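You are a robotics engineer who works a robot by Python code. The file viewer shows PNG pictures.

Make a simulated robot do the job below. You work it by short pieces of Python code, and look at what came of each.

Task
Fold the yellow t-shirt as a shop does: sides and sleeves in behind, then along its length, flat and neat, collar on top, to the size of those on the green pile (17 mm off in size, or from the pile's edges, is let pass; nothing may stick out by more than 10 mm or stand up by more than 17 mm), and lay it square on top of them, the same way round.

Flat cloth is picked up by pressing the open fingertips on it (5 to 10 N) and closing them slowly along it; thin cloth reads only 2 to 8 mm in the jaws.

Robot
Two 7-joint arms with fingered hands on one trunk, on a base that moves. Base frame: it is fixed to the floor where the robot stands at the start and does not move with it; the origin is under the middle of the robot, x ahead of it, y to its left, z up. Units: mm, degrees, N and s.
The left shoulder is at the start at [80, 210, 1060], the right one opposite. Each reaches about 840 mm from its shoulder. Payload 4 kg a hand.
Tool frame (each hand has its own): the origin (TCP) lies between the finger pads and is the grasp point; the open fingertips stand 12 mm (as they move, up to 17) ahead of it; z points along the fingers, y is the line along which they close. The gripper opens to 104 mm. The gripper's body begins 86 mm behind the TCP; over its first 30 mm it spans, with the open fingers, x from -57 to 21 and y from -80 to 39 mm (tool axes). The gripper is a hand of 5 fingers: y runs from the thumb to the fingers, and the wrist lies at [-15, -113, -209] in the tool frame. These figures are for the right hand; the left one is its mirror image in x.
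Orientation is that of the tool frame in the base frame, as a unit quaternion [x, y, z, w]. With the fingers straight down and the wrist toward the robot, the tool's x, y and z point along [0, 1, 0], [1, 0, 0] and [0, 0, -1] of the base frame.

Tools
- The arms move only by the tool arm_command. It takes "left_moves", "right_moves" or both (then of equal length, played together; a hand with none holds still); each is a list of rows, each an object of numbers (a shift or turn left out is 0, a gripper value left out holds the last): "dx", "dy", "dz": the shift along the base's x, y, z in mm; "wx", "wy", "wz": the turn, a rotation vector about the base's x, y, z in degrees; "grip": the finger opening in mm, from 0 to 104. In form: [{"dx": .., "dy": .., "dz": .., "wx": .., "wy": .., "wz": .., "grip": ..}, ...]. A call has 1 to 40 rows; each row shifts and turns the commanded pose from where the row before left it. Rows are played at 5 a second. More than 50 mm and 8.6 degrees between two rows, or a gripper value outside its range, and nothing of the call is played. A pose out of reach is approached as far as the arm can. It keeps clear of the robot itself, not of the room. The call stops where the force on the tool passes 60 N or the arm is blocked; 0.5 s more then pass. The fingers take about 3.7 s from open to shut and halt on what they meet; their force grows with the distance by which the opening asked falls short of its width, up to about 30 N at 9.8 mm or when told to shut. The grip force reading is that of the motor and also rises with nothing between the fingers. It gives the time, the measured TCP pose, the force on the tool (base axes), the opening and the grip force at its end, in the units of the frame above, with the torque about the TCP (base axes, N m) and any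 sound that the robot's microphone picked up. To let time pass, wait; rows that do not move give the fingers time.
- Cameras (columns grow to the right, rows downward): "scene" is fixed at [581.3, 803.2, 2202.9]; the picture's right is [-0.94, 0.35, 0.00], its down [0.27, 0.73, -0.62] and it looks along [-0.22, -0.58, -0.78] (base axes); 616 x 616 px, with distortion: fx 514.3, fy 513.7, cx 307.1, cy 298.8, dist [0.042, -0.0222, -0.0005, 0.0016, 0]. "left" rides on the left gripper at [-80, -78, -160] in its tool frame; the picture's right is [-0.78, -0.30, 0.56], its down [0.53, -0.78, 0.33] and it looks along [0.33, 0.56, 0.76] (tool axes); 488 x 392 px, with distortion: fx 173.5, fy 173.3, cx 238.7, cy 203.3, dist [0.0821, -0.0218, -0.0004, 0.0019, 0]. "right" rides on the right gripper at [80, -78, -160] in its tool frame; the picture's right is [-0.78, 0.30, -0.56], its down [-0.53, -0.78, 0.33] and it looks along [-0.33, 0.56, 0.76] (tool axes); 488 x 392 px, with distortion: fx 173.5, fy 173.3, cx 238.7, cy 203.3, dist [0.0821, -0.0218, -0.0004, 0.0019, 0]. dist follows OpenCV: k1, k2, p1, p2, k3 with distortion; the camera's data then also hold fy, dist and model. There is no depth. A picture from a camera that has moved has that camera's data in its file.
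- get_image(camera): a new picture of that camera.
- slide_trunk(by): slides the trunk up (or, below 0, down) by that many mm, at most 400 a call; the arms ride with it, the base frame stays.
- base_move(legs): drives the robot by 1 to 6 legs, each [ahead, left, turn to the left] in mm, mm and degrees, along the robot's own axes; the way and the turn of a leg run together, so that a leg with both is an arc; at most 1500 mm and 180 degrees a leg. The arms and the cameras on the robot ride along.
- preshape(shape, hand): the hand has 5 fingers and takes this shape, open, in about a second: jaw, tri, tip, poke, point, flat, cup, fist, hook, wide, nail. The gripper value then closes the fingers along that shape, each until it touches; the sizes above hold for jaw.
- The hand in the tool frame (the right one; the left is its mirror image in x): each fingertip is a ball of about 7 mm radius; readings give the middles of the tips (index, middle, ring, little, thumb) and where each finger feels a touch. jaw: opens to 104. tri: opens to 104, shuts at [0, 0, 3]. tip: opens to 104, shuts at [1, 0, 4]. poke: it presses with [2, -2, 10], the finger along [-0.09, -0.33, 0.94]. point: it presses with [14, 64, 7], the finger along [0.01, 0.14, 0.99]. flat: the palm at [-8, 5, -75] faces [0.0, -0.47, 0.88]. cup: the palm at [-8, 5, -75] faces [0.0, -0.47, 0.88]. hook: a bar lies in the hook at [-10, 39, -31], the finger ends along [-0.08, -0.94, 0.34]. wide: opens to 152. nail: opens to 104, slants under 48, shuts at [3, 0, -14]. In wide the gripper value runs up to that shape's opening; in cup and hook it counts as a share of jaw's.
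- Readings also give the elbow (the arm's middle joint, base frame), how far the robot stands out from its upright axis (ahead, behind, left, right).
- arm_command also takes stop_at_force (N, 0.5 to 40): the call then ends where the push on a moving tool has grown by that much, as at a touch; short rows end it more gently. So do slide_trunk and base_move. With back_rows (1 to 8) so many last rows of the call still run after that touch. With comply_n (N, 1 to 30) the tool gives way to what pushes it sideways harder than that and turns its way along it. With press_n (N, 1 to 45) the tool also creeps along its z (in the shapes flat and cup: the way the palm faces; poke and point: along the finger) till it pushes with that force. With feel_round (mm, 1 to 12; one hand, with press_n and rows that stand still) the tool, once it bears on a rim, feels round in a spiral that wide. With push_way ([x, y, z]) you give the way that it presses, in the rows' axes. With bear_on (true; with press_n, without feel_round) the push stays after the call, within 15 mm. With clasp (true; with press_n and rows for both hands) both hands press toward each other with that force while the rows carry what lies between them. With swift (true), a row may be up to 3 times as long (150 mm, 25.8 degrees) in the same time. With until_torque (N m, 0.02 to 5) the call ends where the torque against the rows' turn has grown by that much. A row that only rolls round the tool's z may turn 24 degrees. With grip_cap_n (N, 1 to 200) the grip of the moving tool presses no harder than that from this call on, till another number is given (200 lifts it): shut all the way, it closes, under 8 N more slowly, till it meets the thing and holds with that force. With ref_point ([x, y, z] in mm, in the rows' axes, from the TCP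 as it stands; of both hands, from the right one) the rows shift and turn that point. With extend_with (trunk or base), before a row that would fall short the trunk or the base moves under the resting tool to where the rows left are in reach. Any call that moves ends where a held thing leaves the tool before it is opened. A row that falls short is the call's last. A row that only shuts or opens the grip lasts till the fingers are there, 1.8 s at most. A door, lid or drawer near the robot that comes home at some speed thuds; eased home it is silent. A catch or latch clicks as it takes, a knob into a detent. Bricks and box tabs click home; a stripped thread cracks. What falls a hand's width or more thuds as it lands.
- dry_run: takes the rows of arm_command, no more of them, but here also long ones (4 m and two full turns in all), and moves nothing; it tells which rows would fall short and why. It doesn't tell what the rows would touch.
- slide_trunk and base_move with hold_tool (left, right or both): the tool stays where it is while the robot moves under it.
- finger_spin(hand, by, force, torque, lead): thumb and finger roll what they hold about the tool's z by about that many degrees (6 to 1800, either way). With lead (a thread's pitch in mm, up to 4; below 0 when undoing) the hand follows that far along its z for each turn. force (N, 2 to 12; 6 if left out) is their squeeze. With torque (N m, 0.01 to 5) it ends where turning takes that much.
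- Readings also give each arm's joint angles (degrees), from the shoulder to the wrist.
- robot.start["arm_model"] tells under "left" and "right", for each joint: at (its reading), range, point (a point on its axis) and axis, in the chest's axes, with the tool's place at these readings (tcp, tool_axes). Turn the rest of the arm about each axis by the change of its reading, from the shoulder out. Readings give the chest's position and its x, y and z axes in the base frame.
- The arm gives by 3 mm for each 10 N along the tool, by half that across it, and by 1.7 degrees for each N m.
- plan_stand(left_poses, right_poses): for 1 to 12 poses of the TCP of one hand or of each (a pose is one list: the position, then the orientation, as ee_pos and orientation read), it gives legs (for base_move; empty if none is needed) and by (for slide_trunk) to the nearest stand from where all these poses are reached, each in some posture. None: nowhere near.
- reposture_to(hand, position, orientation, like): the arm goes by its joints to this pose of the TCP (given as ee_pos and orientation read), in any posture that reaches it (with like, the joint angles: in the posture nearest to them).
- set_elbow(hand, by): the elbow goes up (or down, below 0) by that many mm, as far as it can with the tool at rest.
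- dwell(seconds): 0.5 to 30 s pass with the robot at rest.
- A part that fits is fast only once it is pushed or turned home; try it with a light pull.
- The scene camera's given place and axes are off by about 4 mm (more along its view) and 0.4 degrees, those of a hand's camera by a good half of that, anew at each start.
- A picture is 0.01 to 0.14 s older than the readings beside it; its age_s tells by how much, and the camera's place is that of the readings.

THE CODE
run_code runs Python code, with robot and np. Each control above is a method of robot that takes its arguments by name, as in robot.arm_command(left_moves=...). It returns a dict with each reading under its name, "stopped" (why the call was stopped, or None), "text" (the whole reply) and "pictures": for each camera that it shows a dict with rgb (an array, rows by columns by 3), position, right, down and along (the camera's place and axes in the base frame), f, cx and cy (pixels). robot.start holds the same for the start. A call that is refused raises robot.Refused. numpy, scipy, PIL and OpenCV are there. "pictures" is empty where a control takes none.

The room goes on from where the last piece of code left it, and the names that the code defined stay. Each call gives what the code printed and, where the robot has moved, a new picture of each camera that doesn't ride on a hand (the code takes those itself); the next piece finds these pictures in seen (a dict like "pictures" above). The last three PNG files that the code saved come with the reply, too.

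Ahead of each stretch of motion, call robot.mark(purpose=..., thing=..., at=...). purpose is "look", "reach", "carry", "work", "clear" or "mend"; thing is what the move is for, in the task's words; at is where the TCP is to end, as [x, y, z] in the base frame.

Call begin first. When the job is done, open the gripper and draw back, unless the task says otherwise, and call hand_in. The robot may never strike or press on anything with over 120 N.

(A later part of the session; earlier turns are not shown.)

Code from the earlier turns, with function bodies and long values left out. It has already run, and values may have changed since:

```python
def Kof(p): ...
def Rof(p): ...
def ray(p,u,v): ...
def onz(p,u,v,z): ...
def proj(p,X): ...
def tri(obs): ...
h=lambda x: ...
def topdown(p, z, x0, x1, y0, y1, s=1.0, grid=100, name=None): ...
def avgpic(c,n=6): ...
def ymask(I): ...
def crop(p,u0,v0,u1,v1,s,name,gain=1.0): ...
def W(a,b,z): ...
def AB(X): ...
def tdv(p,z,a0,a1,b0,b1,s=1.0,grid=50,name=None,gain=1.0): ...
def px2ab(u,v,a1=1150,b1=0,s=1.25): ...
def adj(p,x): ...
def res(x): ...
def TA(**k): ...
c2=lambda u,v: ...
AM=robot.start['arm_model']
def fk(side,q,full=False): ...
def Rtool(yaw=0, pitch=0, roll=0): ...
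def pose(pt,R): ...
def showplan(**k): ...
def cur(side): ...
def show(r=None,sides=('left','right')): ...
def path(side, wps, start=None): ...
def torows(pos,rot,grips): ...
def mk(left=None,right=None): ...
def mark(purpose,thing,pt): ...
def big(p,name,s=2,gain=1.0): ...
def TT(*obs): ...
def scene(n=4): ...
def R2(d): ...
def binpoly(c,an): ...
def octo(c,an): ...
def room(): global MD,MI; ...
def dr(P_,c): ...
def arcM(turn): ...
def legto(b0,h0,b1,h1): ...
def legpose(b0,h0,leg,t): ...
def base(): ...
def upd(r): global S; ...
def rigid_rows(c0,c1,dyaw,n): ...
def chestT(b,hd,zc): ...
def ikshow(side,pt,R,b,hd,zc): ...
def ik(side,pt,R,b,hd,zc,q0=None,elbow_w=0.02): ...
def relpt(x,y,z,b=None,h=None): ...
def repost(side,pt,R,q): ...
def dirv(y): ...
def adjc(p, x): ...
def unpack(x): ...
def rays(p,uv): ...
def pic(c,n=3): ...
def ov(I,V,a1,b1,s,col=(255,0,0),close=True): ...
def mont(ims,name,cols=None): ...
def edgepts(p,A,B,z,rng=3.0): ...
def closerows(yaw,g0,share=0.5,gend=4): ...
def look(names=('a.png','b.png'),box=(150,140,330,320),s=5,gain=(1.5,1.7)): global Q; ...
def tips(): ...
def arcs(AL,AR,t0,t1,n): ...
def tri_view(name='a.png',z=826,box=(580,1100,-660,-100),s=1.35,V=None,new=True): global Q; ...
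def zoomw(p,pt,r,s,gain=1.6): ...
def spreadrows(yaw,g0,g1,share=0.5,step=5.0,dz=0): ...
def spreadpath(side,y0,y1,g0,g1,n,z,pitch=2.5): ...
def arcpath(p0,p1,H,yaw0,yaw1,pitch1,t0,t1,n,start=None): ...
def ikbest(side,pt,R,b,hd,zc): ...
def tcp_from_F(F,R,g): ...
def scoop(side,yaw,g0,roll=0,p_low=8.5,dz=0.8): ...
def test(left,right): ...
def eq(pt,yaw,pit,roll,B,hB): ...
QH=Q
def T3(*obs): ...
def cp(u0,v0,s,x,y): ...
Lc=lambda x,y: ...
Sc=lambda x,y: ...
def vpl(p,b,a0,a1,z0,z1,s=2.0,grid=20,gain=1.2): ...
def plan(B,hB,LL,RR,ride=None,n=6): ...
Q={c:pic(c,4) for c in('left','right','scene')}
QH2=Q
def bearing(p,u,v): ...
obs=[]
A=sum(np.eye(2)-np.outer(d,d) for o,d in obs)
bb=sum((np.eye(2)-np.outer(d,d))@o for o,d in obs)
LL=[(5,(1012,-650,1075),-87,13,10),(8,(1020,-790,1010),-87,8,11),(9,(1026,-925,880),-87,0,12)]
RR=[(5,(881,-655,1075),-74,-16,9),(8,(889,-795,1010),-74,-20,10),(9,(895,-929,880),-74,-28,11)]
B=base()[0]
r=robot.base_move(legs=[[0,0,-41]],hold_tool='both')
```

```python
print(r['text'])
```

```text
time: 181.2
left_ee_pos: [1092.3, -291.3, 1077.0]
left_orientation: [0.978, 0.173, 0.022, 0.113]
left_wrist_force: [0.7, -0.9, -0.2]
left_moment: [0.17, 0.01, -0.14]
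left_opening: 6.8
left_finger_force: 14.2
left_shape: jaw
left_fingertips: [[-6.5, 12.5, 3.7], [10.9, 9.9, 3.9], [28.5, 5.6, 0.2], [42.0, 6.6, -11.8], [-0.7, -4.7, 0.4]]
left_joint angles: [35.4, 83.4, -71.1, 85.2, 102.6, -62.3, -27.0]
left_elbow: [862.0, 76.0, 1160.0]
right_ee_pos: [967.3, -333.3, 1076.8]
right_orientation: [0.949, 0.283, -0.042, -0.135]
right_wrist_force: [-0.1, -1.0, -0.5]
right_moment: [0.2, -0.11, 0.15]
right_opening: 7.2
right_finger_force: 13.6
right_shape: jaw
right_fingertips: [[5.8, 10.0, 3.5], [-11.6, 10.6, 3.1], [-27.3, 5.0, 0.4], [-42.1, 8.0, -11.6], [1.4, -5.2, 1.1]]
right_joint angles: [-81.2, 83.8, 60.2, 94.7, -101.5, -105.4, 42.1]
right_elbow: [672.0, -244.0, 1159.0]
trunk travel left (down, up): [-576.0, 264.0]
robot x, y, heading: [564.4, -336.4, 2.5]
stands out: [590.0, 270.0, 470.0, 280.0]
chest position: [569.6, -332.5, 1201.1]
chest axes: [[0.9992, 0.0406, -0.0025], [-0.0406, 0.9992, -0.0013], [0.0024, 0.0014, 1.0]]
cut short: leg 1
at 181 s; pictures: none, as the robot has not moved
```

```python
print(AM['left']['range'],AM['right']['range'])
L=[(n,p,Rtool(y,pi,ro_)) for n,p,y,pi,ro_ in LL]; Rr=[(n,p,Rtool(y,pi,ro_)) for n,p,y,pi,ro_ in RR]
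test(L,Rr)
k=mk(left=L,right=Rr); 
pos=path('left',L)[0]
for i,p in enumerate(pos): print(i,p.round())
```

```text
[[-107.0, 107.0], [-66.0, 124.0], [-147.0, 147.0], [2.0, 147.0], [-164.0, 164.0], [-115.0, 115.0], [-172.0, 172.0]] [[-107.0, 107.0], [-66.0, 124.0], [-147.0, 147.0], [2.0, 147.0], [-164.0, 164.0], [-115.0, 115.0], [-172.0, 172.0]]
left_moves 22 max step 22.3 2.0
right_moves 22 max step 22.2 1.8
left hand would fall short: row 18, 19, 20, 21, 22 (row 18: joint 4 at its end (1 is at the shoulder); short by 9.0 mm and 0.0 degrees; no clear posture reaches the last pose from here; it does with the base 141.0 mm ahead and -141.0 to the left; with extend_with the robot looks for a place from which the rows are in reach)

left_moves 22 max step 22.3 2.0
right_moves 22 max step 22.2 1.8
0 [ 953. -608. 1077.]
1 [ 969. -614. 1077.]
2 [ 984. -621. 1077.]
3 [ 997. -630. 1076.]
4 [1007. -639. 1076.]
5 [1012. -650. 1075.]
6 [1014. -663. 1073.]
7 [1015. -678. 1068.]
8 [1016. -696. 1061.]
9 [1017. -715. 1052.]
10 [1018. -735. 1042.]
11 [1019. -754. 1032.]
12 [1019. -773. 1021.]
13 [1020. -790. 1010.]
14 [1021. -806.  999.]
15 [1022. -822.  987.]
16 [1022. -837.  974.]
17 [1023. -853.  961.]
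18 [1024. -868.  946.]
19 [1024. -883.  931.]
20 [1025. -897.  914.]
21 [1025. -911.  897.]
22 [1026. -925.  880.]
at 182 s; pictures: scene
```

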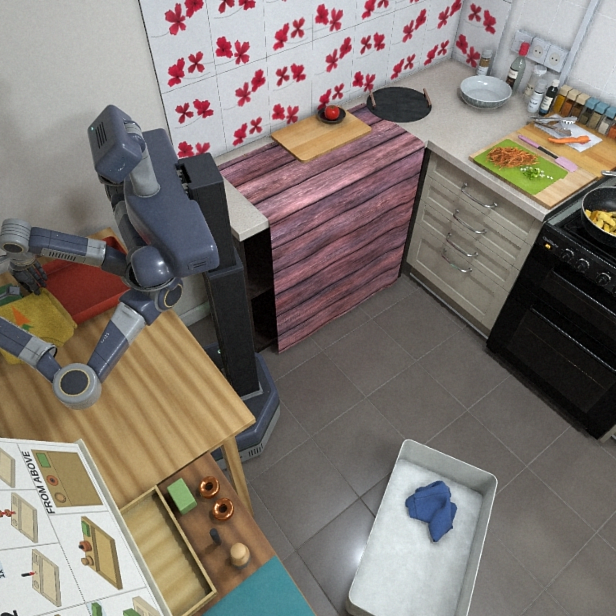

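```python
LL=[(5,(1004,-640,1056),-87,13,9),(4,(1013,-700,1040),-86,11,11),(3,(1016,-745,1028),-86,9,11),(4,(1019,-786,992),-86,7,12)]
RR=[(5,(872.5,-645,1056),-74,-16,8),(4,(881.5,-707,1040),-73,-18,10),(3,(884.5,-753,1028),-73,-20,10),(4,(887.5,-794,992),-73,-22,11)]
L=[(n,p,Rtool(y,pi,ro_)) for n,p,y,pi,ro_ in LL]; Rr=[(n,p,Rtool(y,pi,ro_)) for n,p,y,pi,ro_ in RR]
k=mk(left=L,right=Rr); t=robot.dry_run(**k)['text']; print(t[:300])
if t.startswith('every row'):
    mark('carry','yellow t-shirt',(953,-790,992))
    r=robot.arm_command(**k); show(r,('left','right'))
    look(box=None)
```

```text
left_moves 16 max step 17.4 1.8
right_moves 16 max step 17.9 1.6
every row is in reach
left fingertips at the last pose, as now bent (base frame): [[1208.0, -455.0, 988.0], [1223.0, -447.0, 991.0], [1236.0, -437.0, 998.0], [1247.0, -433.0, 1013.0], [1206.0, -437.0, 990.0]]
right fingertips at the last pose, as now bent (base frame): [[1096.0, -491.0, 986.0], [108
stopped: None t 185.6
left tcp [1019.  -786.5  991.7] z_ax [ 0.21 -0.11 -0.97] y_ax [ 0.04 -0.99  0.12] F [-1.3 -0.7 -1.5] open 6.8 gf 13.7 elbow [ 863. -375. 1166.] q [-1.3, 83.9, -80.0, 47.5, 88.6, -48.9, -31.1]
right tcp [ 886.9 -794.4  991.4] z_ax [ 0.06  0.41 -0.91] y_ax [ 0.34 -0.87 -0.37] F [-0.6 -3.3  0.2] open 7.2 gf 14.2 elbow [ 689. -522. 1156.] q [-51.6, 82.2, 78.6, 97.8, -76.5, -84.8, 15.0]
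base [ 436. -491.] -15.1 chest z 1201.0
at 186 s; pictures: scene, a.png, b.png
```

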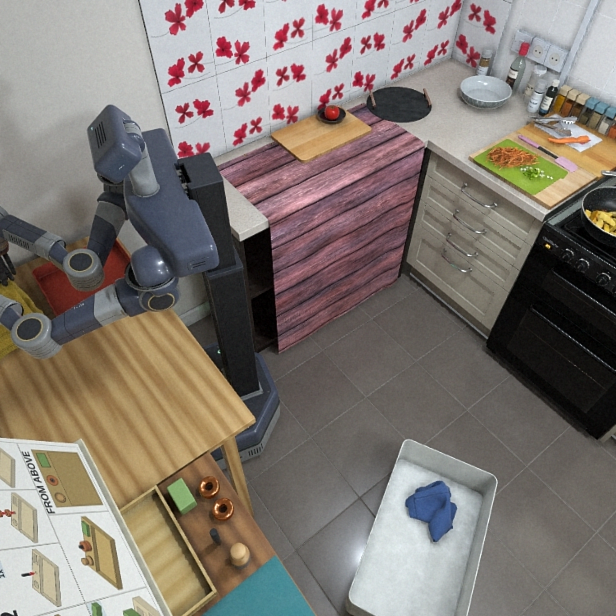

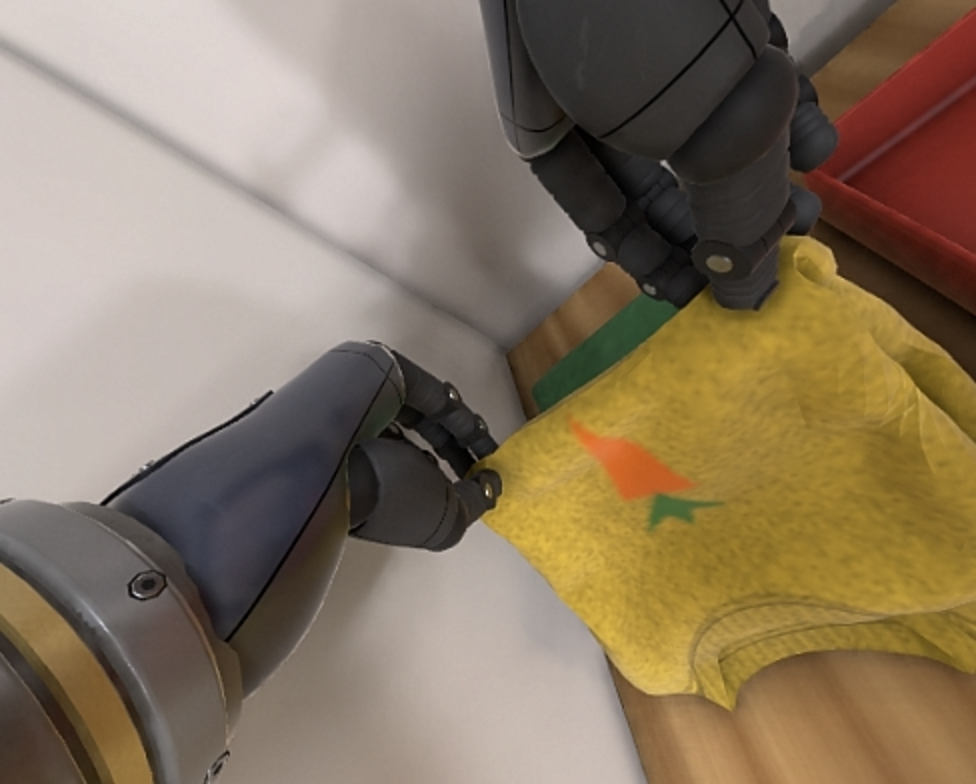

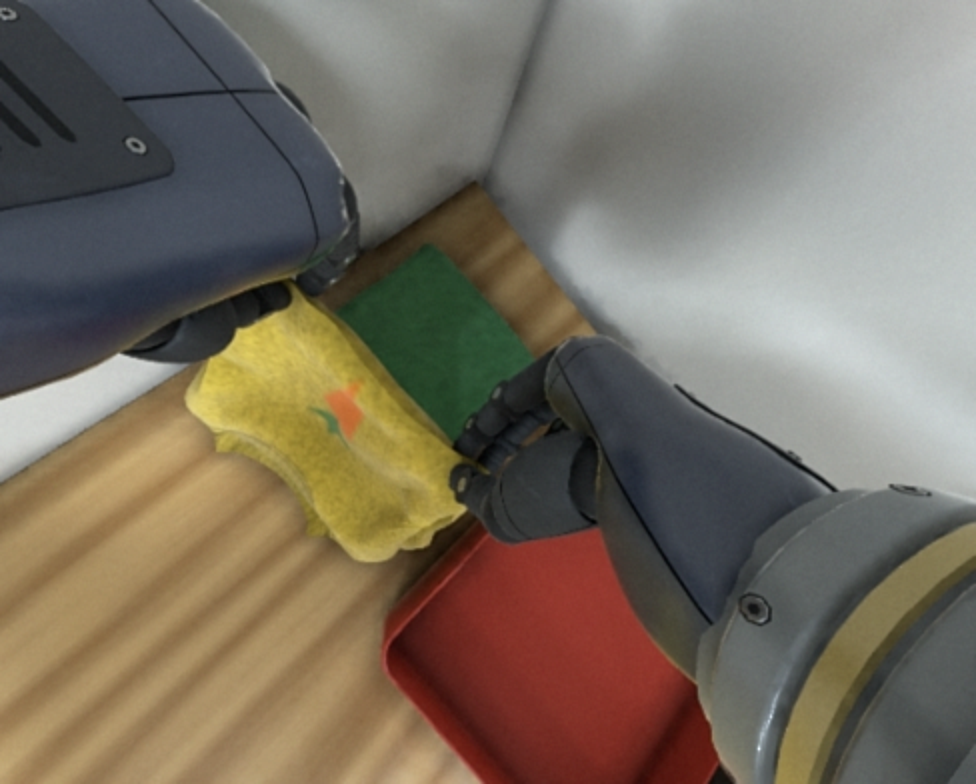

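```python
tri_view('a.png',z=862,box=(800,1110,-980,-620),s=2.2)
crop(Q['left'],290,100,488,380,4,'b.png',1.3); crop(Q['right'],80,110,290,300,5,'c.png',1.3)
for c in Q: print(c,np.round(AB(np.array(Q[c]['position'])),0))
```

```text
left [ 905. -703. 1121.]
right [ 923. -774. 1180.]
scene [ 797.  592. 2208.]
at 186 s; pictures: a.png, b.png, c.png
```

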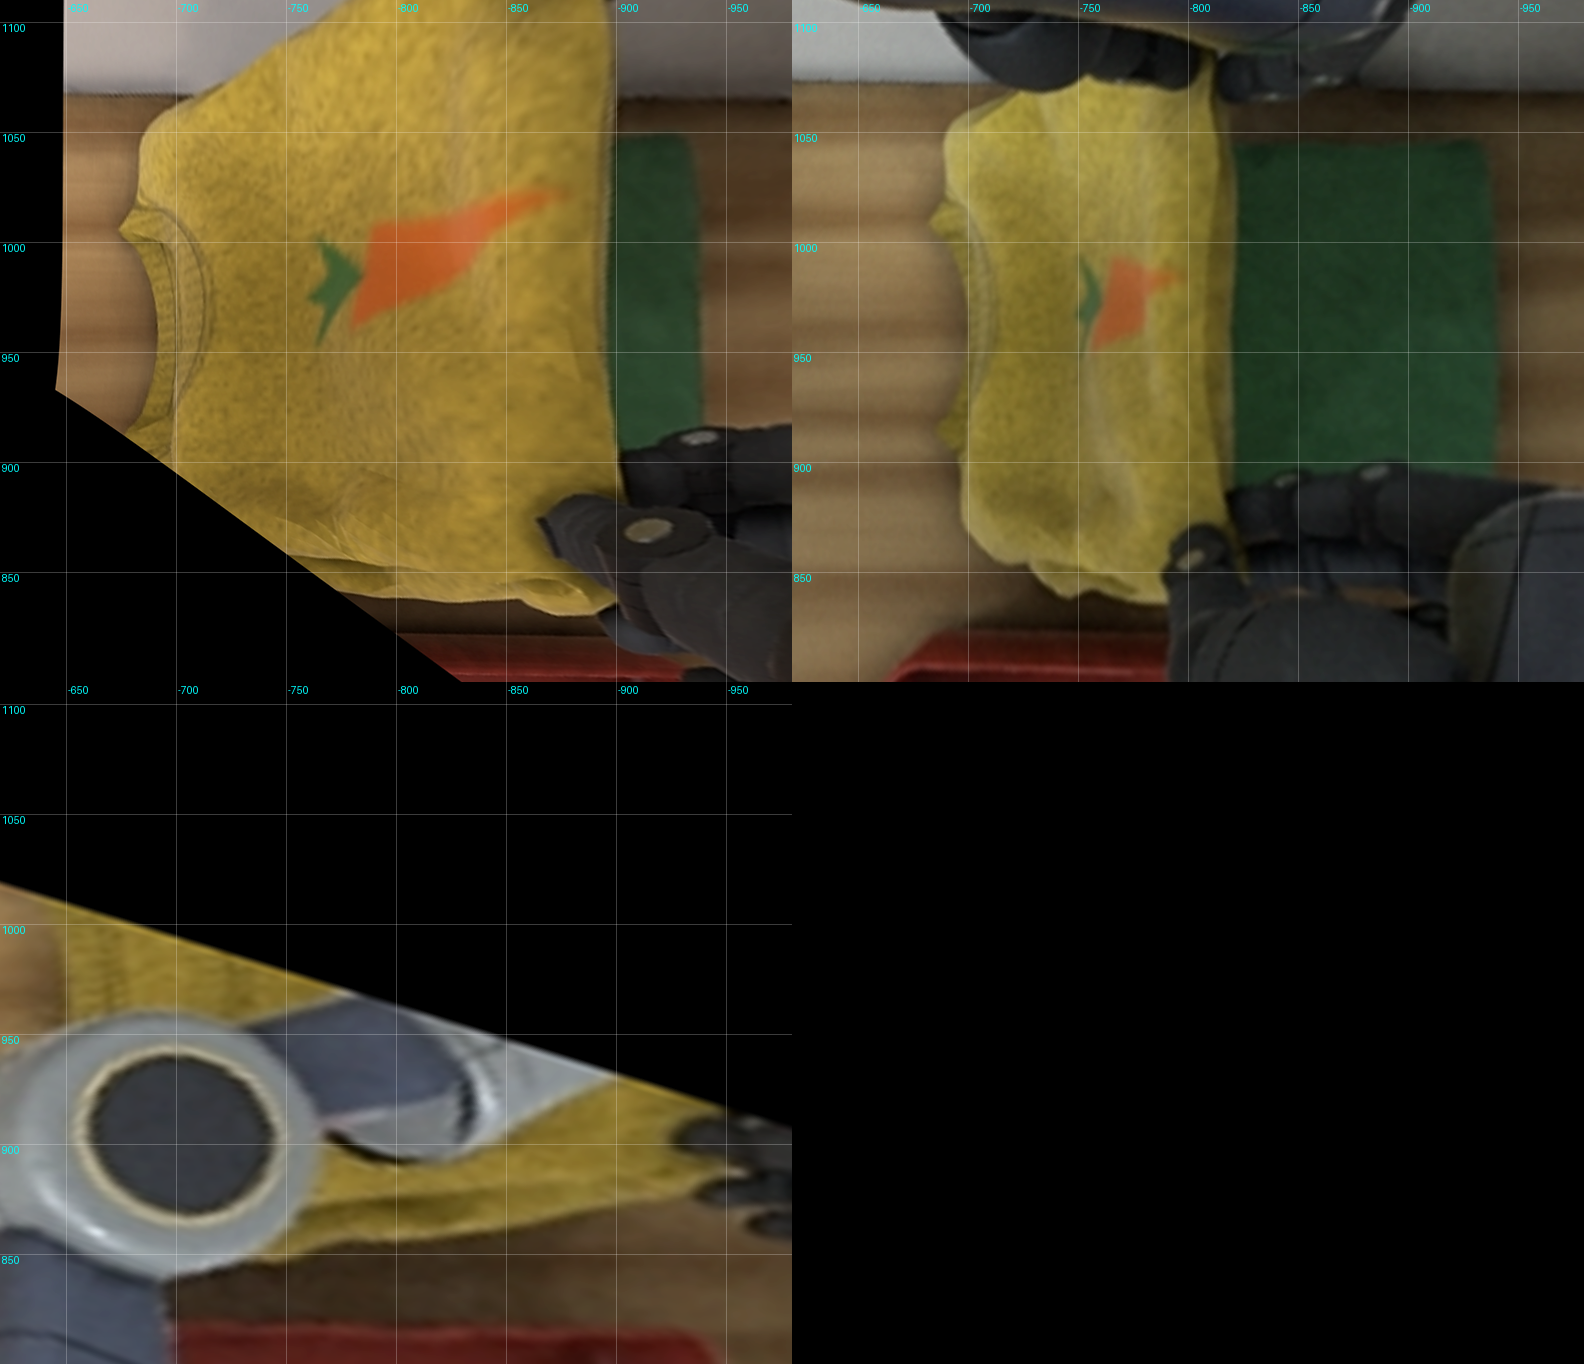

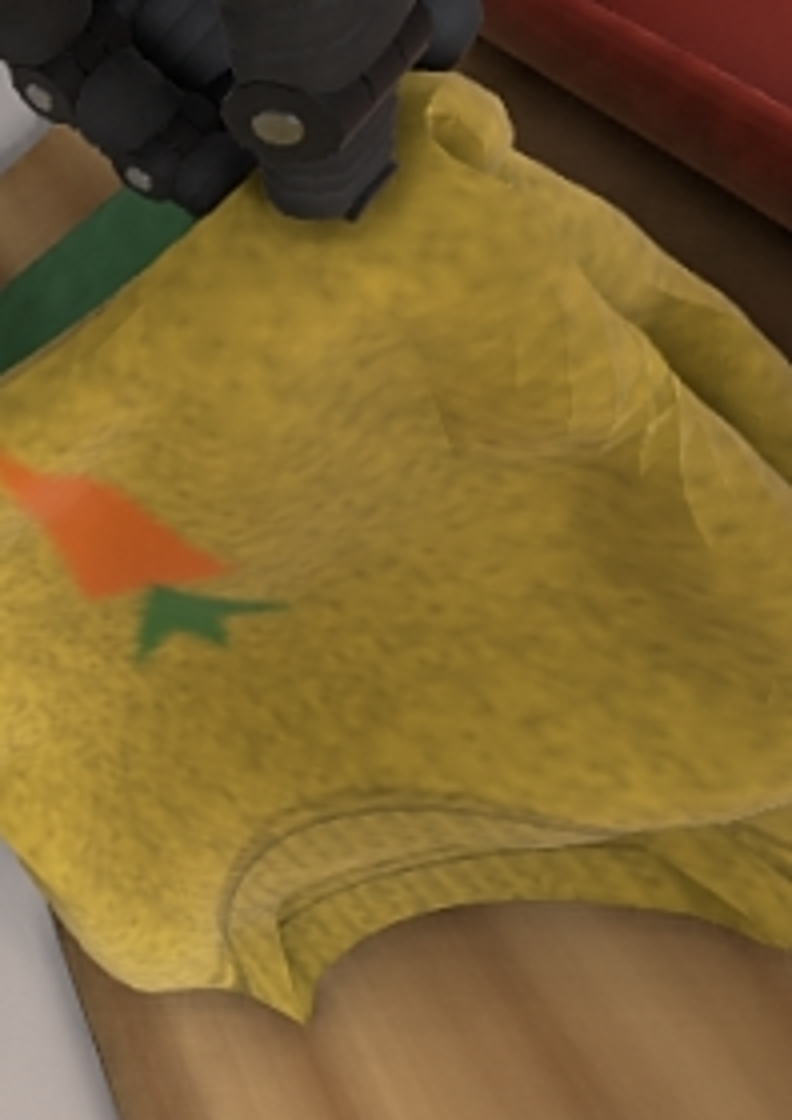

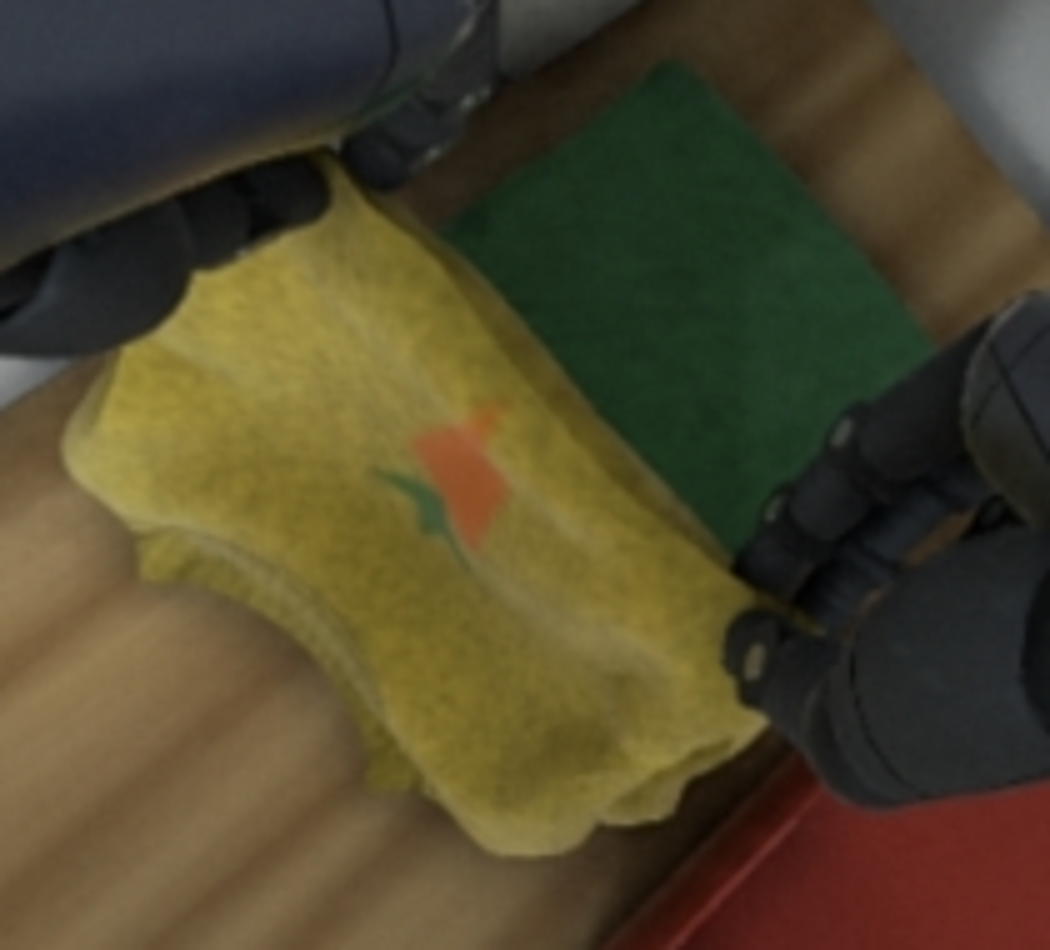

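```python
Lc=lambda x,y:(Q['left'],*cp(290,100,4,x,y)); Rc=lambda x,y:(Q['right'],*cp(80,110,5,x,y))
print('far tip',T3(Lc(303,1022),Rc(140,580)))
print('near tip',T3(Lc(788,946),Rc(372,788)))
print('leaf near',T3(Lc(290,607),Rc(470,572)))
print('carrot near',T3(Lc(236,570),Rc(476,550)))
print('carrot far',T3(Lc(92,600),Rc(412,440)))
print('shoulder far',T3(Lc(140,988),Rc(66,455)))
print('gap start',T3(Lc(632,318),Rc(735,742)))
QB=Q
```

```text
far tip (array([1019., -670.,  824.]), [0.8, 0.8])
near tip (array([ 913., -672.,  811.]), [0.5, 0.5])
leaf near (array([ 944., -754.,  904.]), [0.8, 0.8])
carrot near (array([ 946., -761.,  925.]), [0.5, 0.5])
carrot far (array([ 980., -768.,  927.]), [1.3, 1.3])
shoulder far (array([1067., -682.,  823.]), [0.1, 0.1])
gap start (array([ 860., -776.,  924.]), [4.3, 4.3])
at 186 s; pictures: none, as the robot has not moved
```

```python
mark('carry','yellow t-shirt',(953,-790,992))
r=robot.base_move(legs=[[0,0,-25]],hold_tool='both'); show(r,('left','right')); 
print([l for l in r['text'].split('\n') if 'sound' in l or 'bump' in l or 'short' in l])
tri_view('a.png',z=862,box=(800,1110,-980,-620),s=2.2)
```

```text
stopped: None t 190.2
left tcp [1020.  -785.8  991.6] z_ax [ 0.22 -0.11 -0.97] y_ax [ 0.04 -0.99  0.12] F [-0.9 -1.4 -0.1] open 6.8 gf 14.4 elbow [ 933. -353. 1163.] q [41.8, 83.0, -84.7, 79.1, 79.0, -48.5, -13.2]
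right tcp [ 888.4 -794.   991.9] z_ax [ 0.06  0.41 -0.91] y_ax [ 0.34 -0.87 -0.37] F [-1.  -1.8  0.5] open 7.2 gf 13.9 elbow [ 627. -562. 1161.] q [-64.5, 83.2, 75.9, 71.8, -76.3, -82.6, 29.2]
base [ 441. -489.] -40.0 chest z 1201.7
[]
at 190 s; pictures: scene, a.png
```

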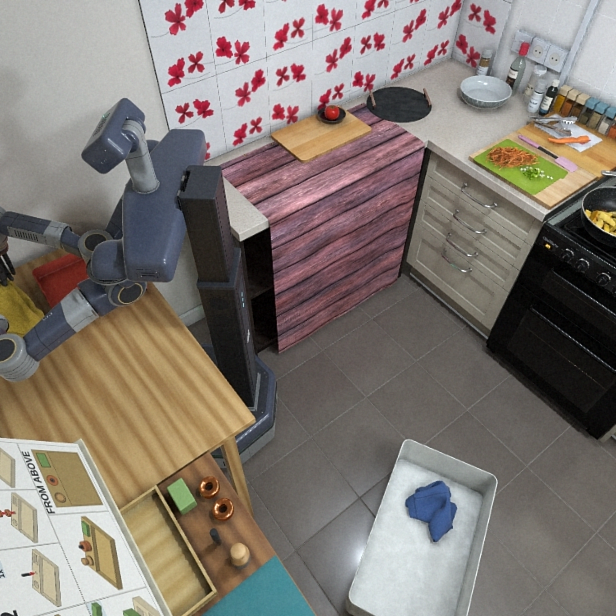

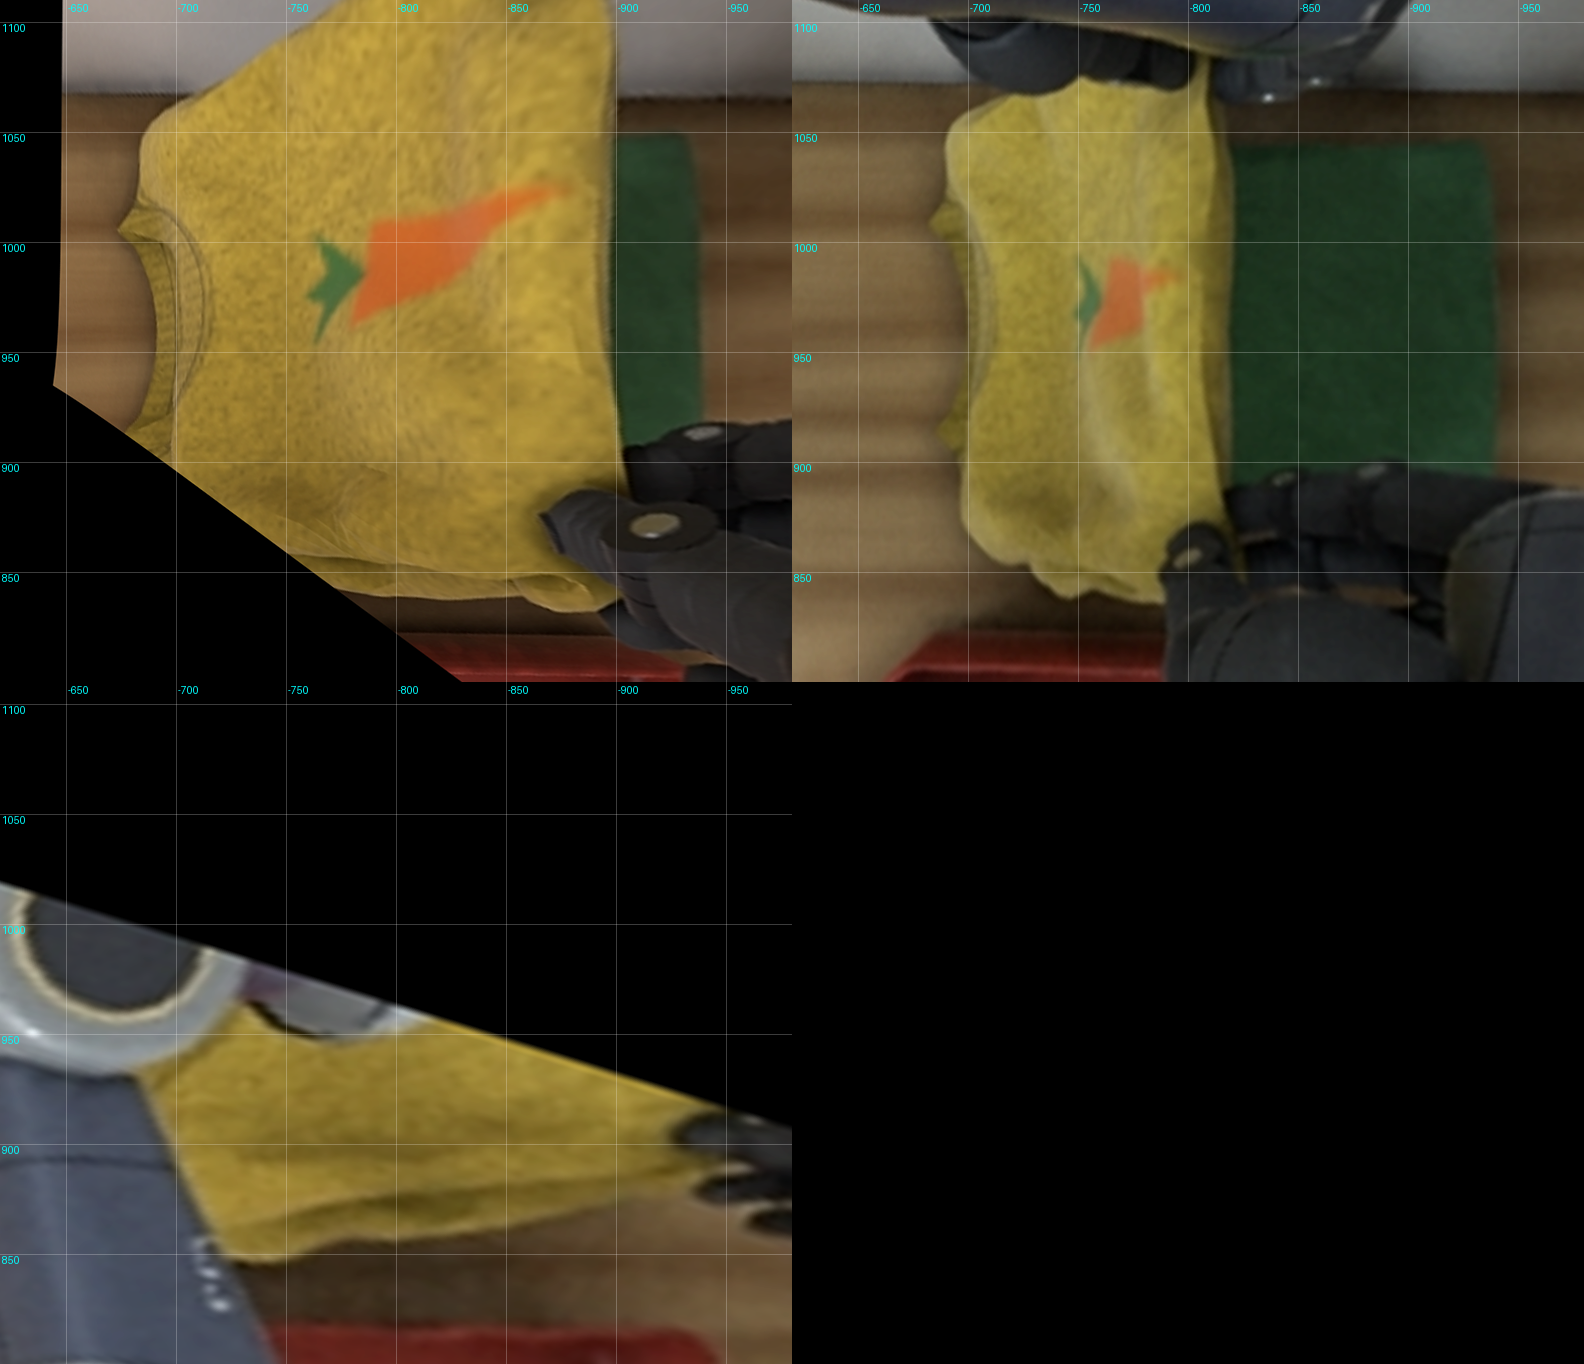

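```python
LL=[(5,(1024,-845,940),-86,4,12),(5,(1027,-896,895),-86,1,12)]
RR=[(5,(892.5,-852,940),-73,-25,11),(5,(895.5,-902,895),-73,-28,11)]
L=[(n,p,Rtool(y,pi,ro_)) for n,p,y,pi,ro_ in LL]; Rr=[(n,p,Rtool(y,pi,ro_)) for n,p,y,pi,ro_ in RR]
k=mk(left=L,right=Rr); t=robot.dry_run(**k)['text']; print(t[:300])
if t.startswith('every row'):
    mark('carry','yellow t-shirt',(961,-899,895))
    r=robot.arm_command(**k); show(r,('left','right'))
    tri_view('a.png',z=870,box=(820,1110,-980,-660),s=2.5)
    big(Q['left'],'b.png',2,1.4); big(Q['right'],'c.png',2,1.5)
    for c in Q: print(c,np.round(AB(np.array(Q[c]['position'])),0))
```

```text
left_moves 10 max step 16.6 0.6
right_moves 10 max step 16.5 0.6
every row is in reach
left fingertips at the last pose, as now bent (base frame): [[1249.0, -557.0, 890.0], [1263.0, -549.0, 893.0], [1277.0, -539.0, 901.0], [1288.0, -536.0, 916.0], [1247.0, -540.0, 894.0]]
right fingertips at the last pose, as now bent (base frame): [[1136.0, -591.0, 888.0], [1122
stopped: None t 192.8
left tcp [1026.2 -896.3  894.5] z_ax [ 0.21 -0.   -0.98] y_ax [ 0.06 -1.    0.01] F [ 1.2 -0.7  0.4] open 6.8 gf 14.0 elbow [ 907. -492. 1133.] q [14.0, 77.1, -86.2, 44.3, 78.6, -43.9, -19.7]
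right tcp [ 895.5 -901.7  895.8] z_ax [ 0.03  0.5  -0.87] y_ax [ 0.34 -0.82 -0.46] F [-1.7 -1.8  0.5] open 7.2 gf 14.4 elbow [ 656. -673. 1135.] q [-41.9, 77.6, 83.0, 52.5, -69.0, -75.2, 22.8]
base [ 441. -489.] -40.0 chest z 1201.4
left [ 911. -829. 1032.]
right [ 936. -900. 1084.]
scene [ 797.  592. 2208.]
at 193 s; pictures: scene, a.png, b.png, c.png
```

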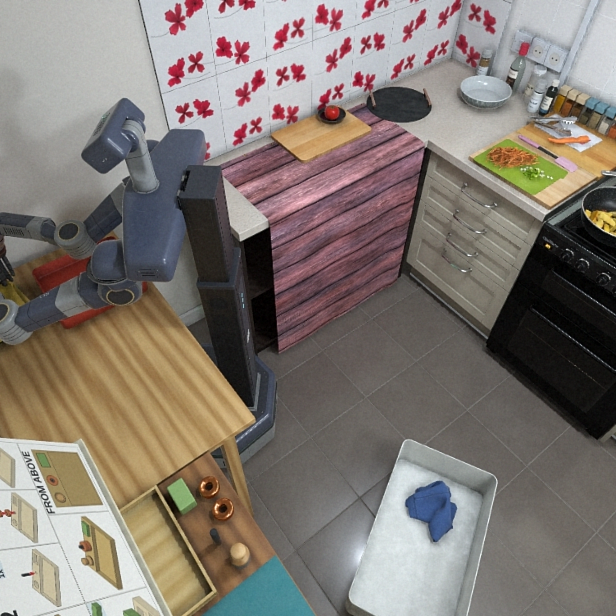

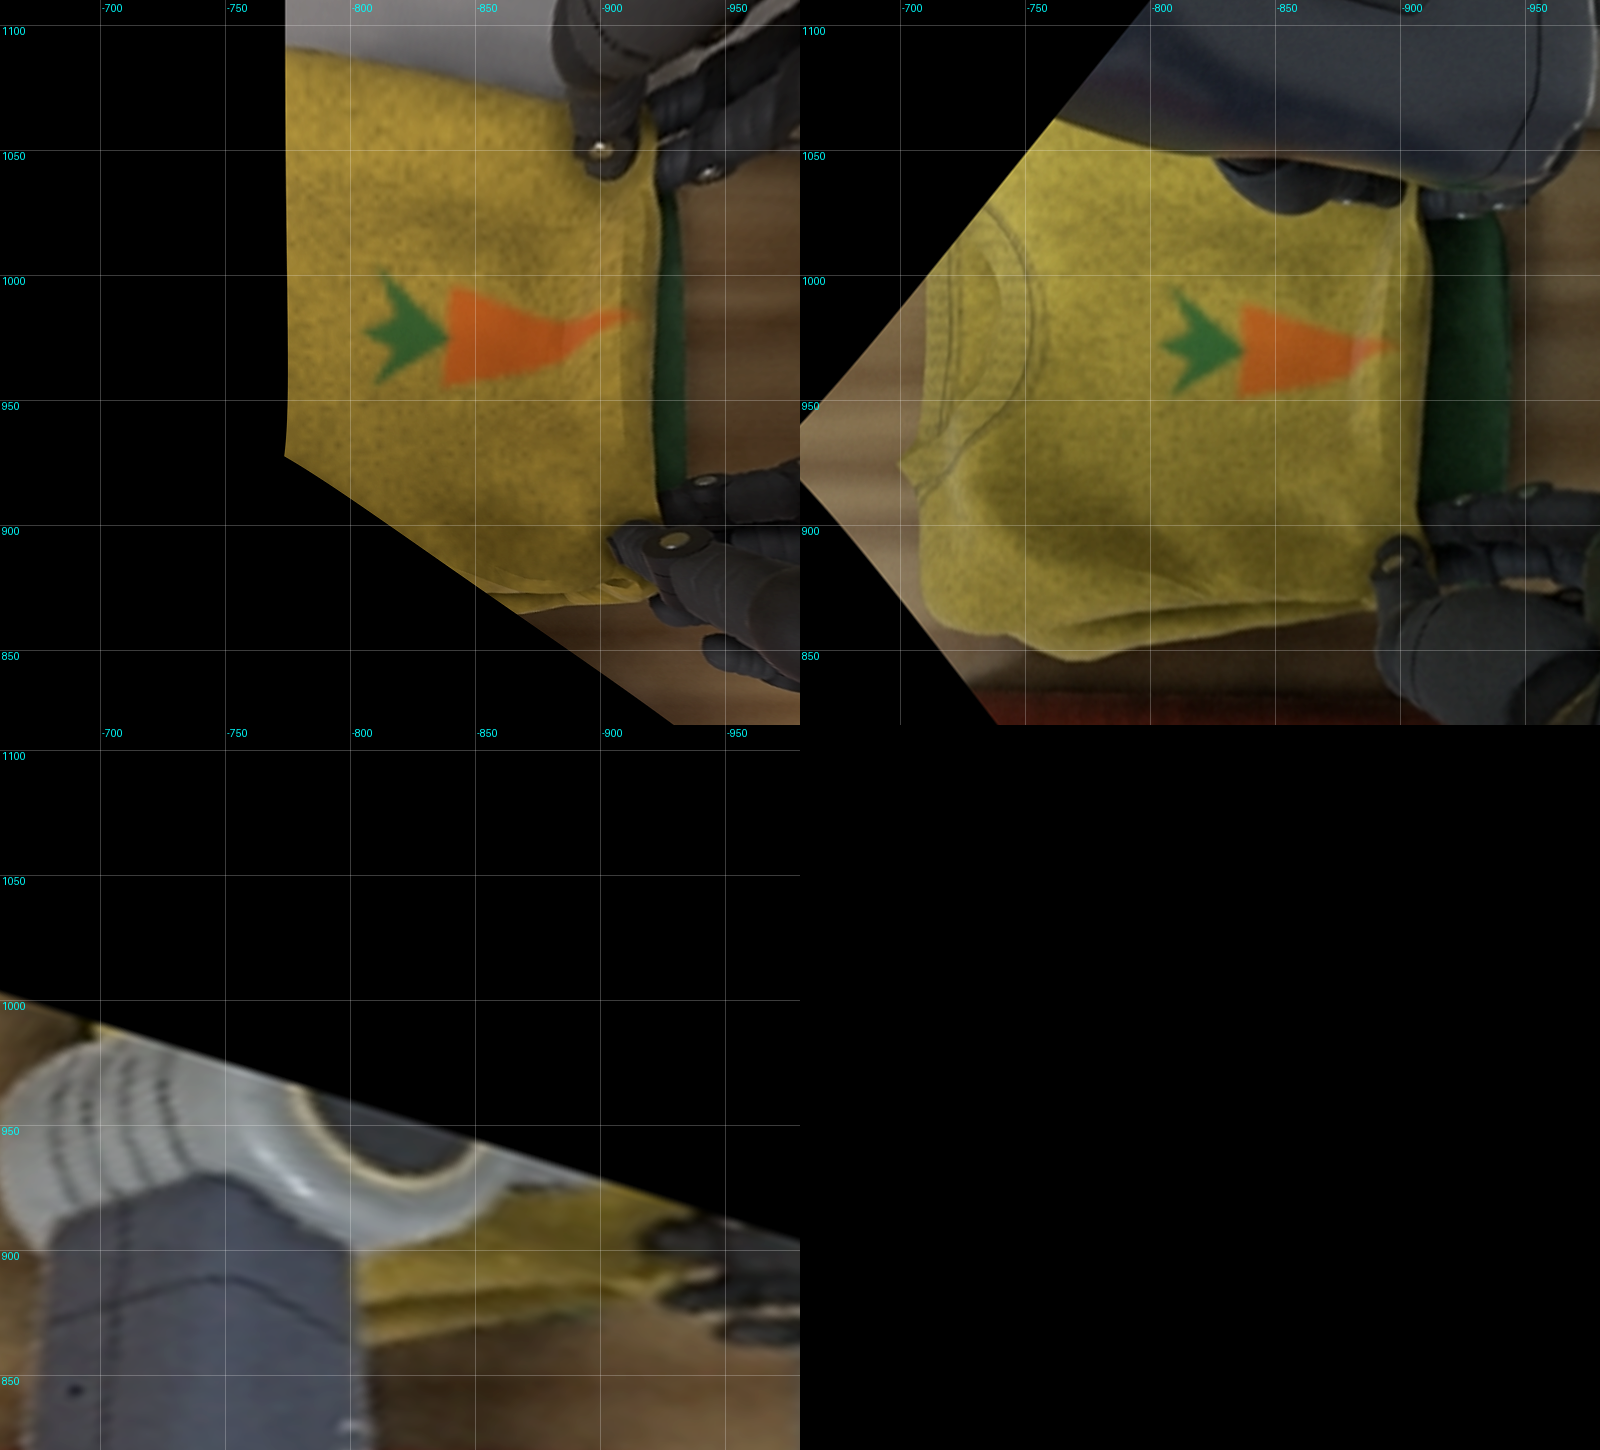

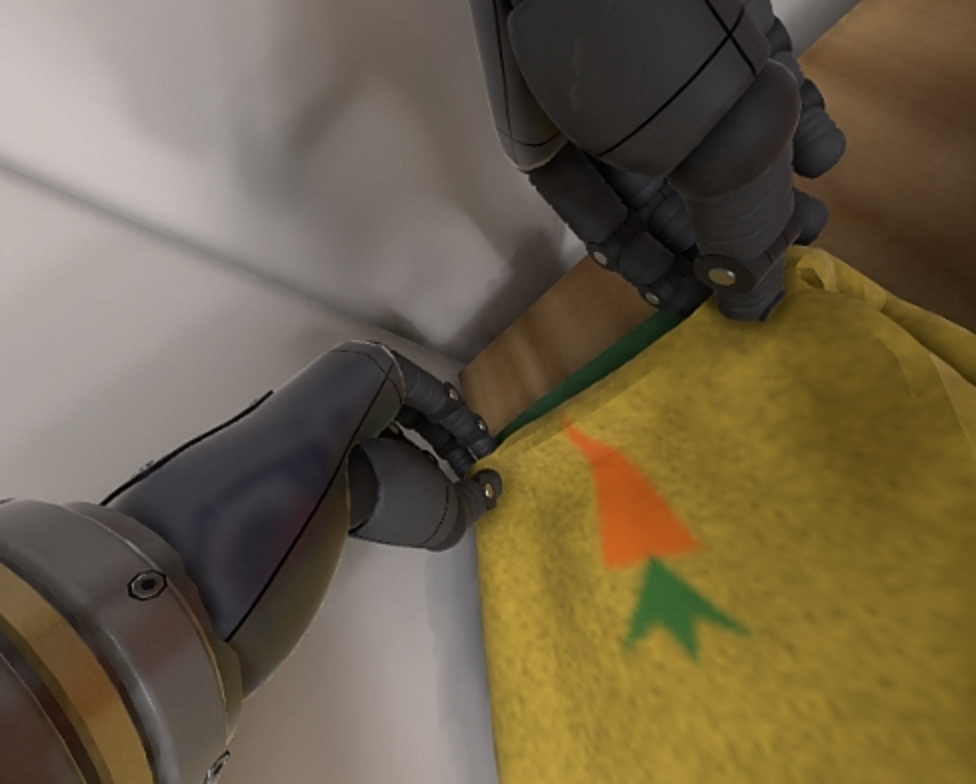

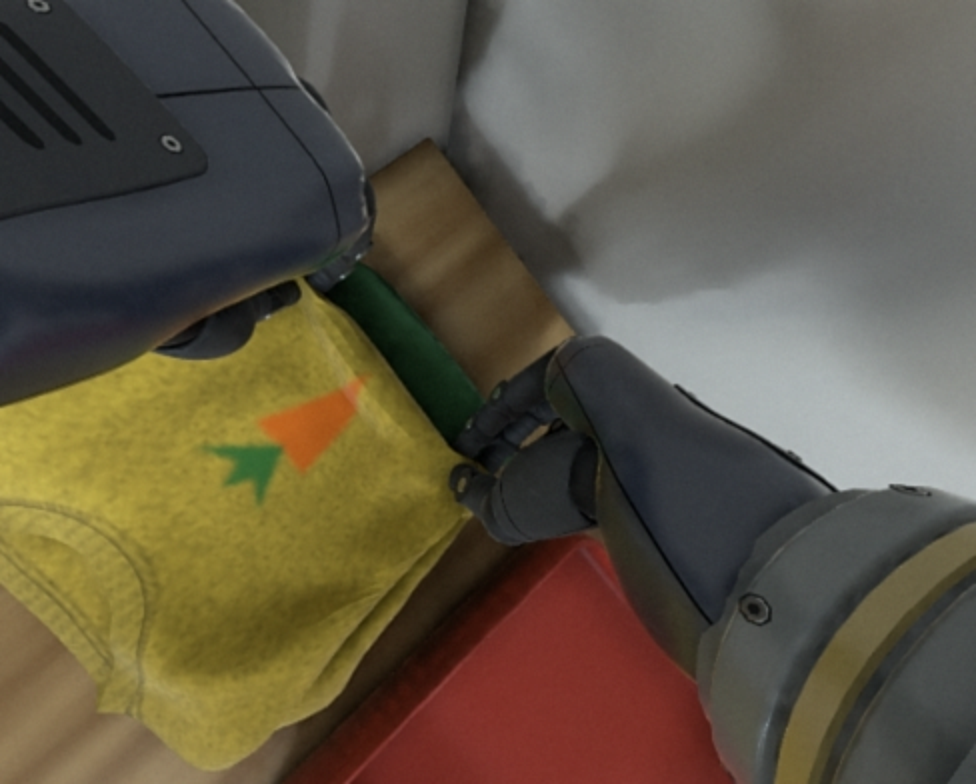

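```python
Q={c:pic(c,5) for c in('left','right','scene')}
QC=Q
crop(Q['right'],0,220,260,392,6,'a.png',1.7)
crop(Q['left'],340,90,488,270,6,'b.png',1.7)
crop(Q['scene'],0,250,70,350,10,'c.png',1.4)
```

```text
at 194 s; pictures: a.png, b.png, c.png
```

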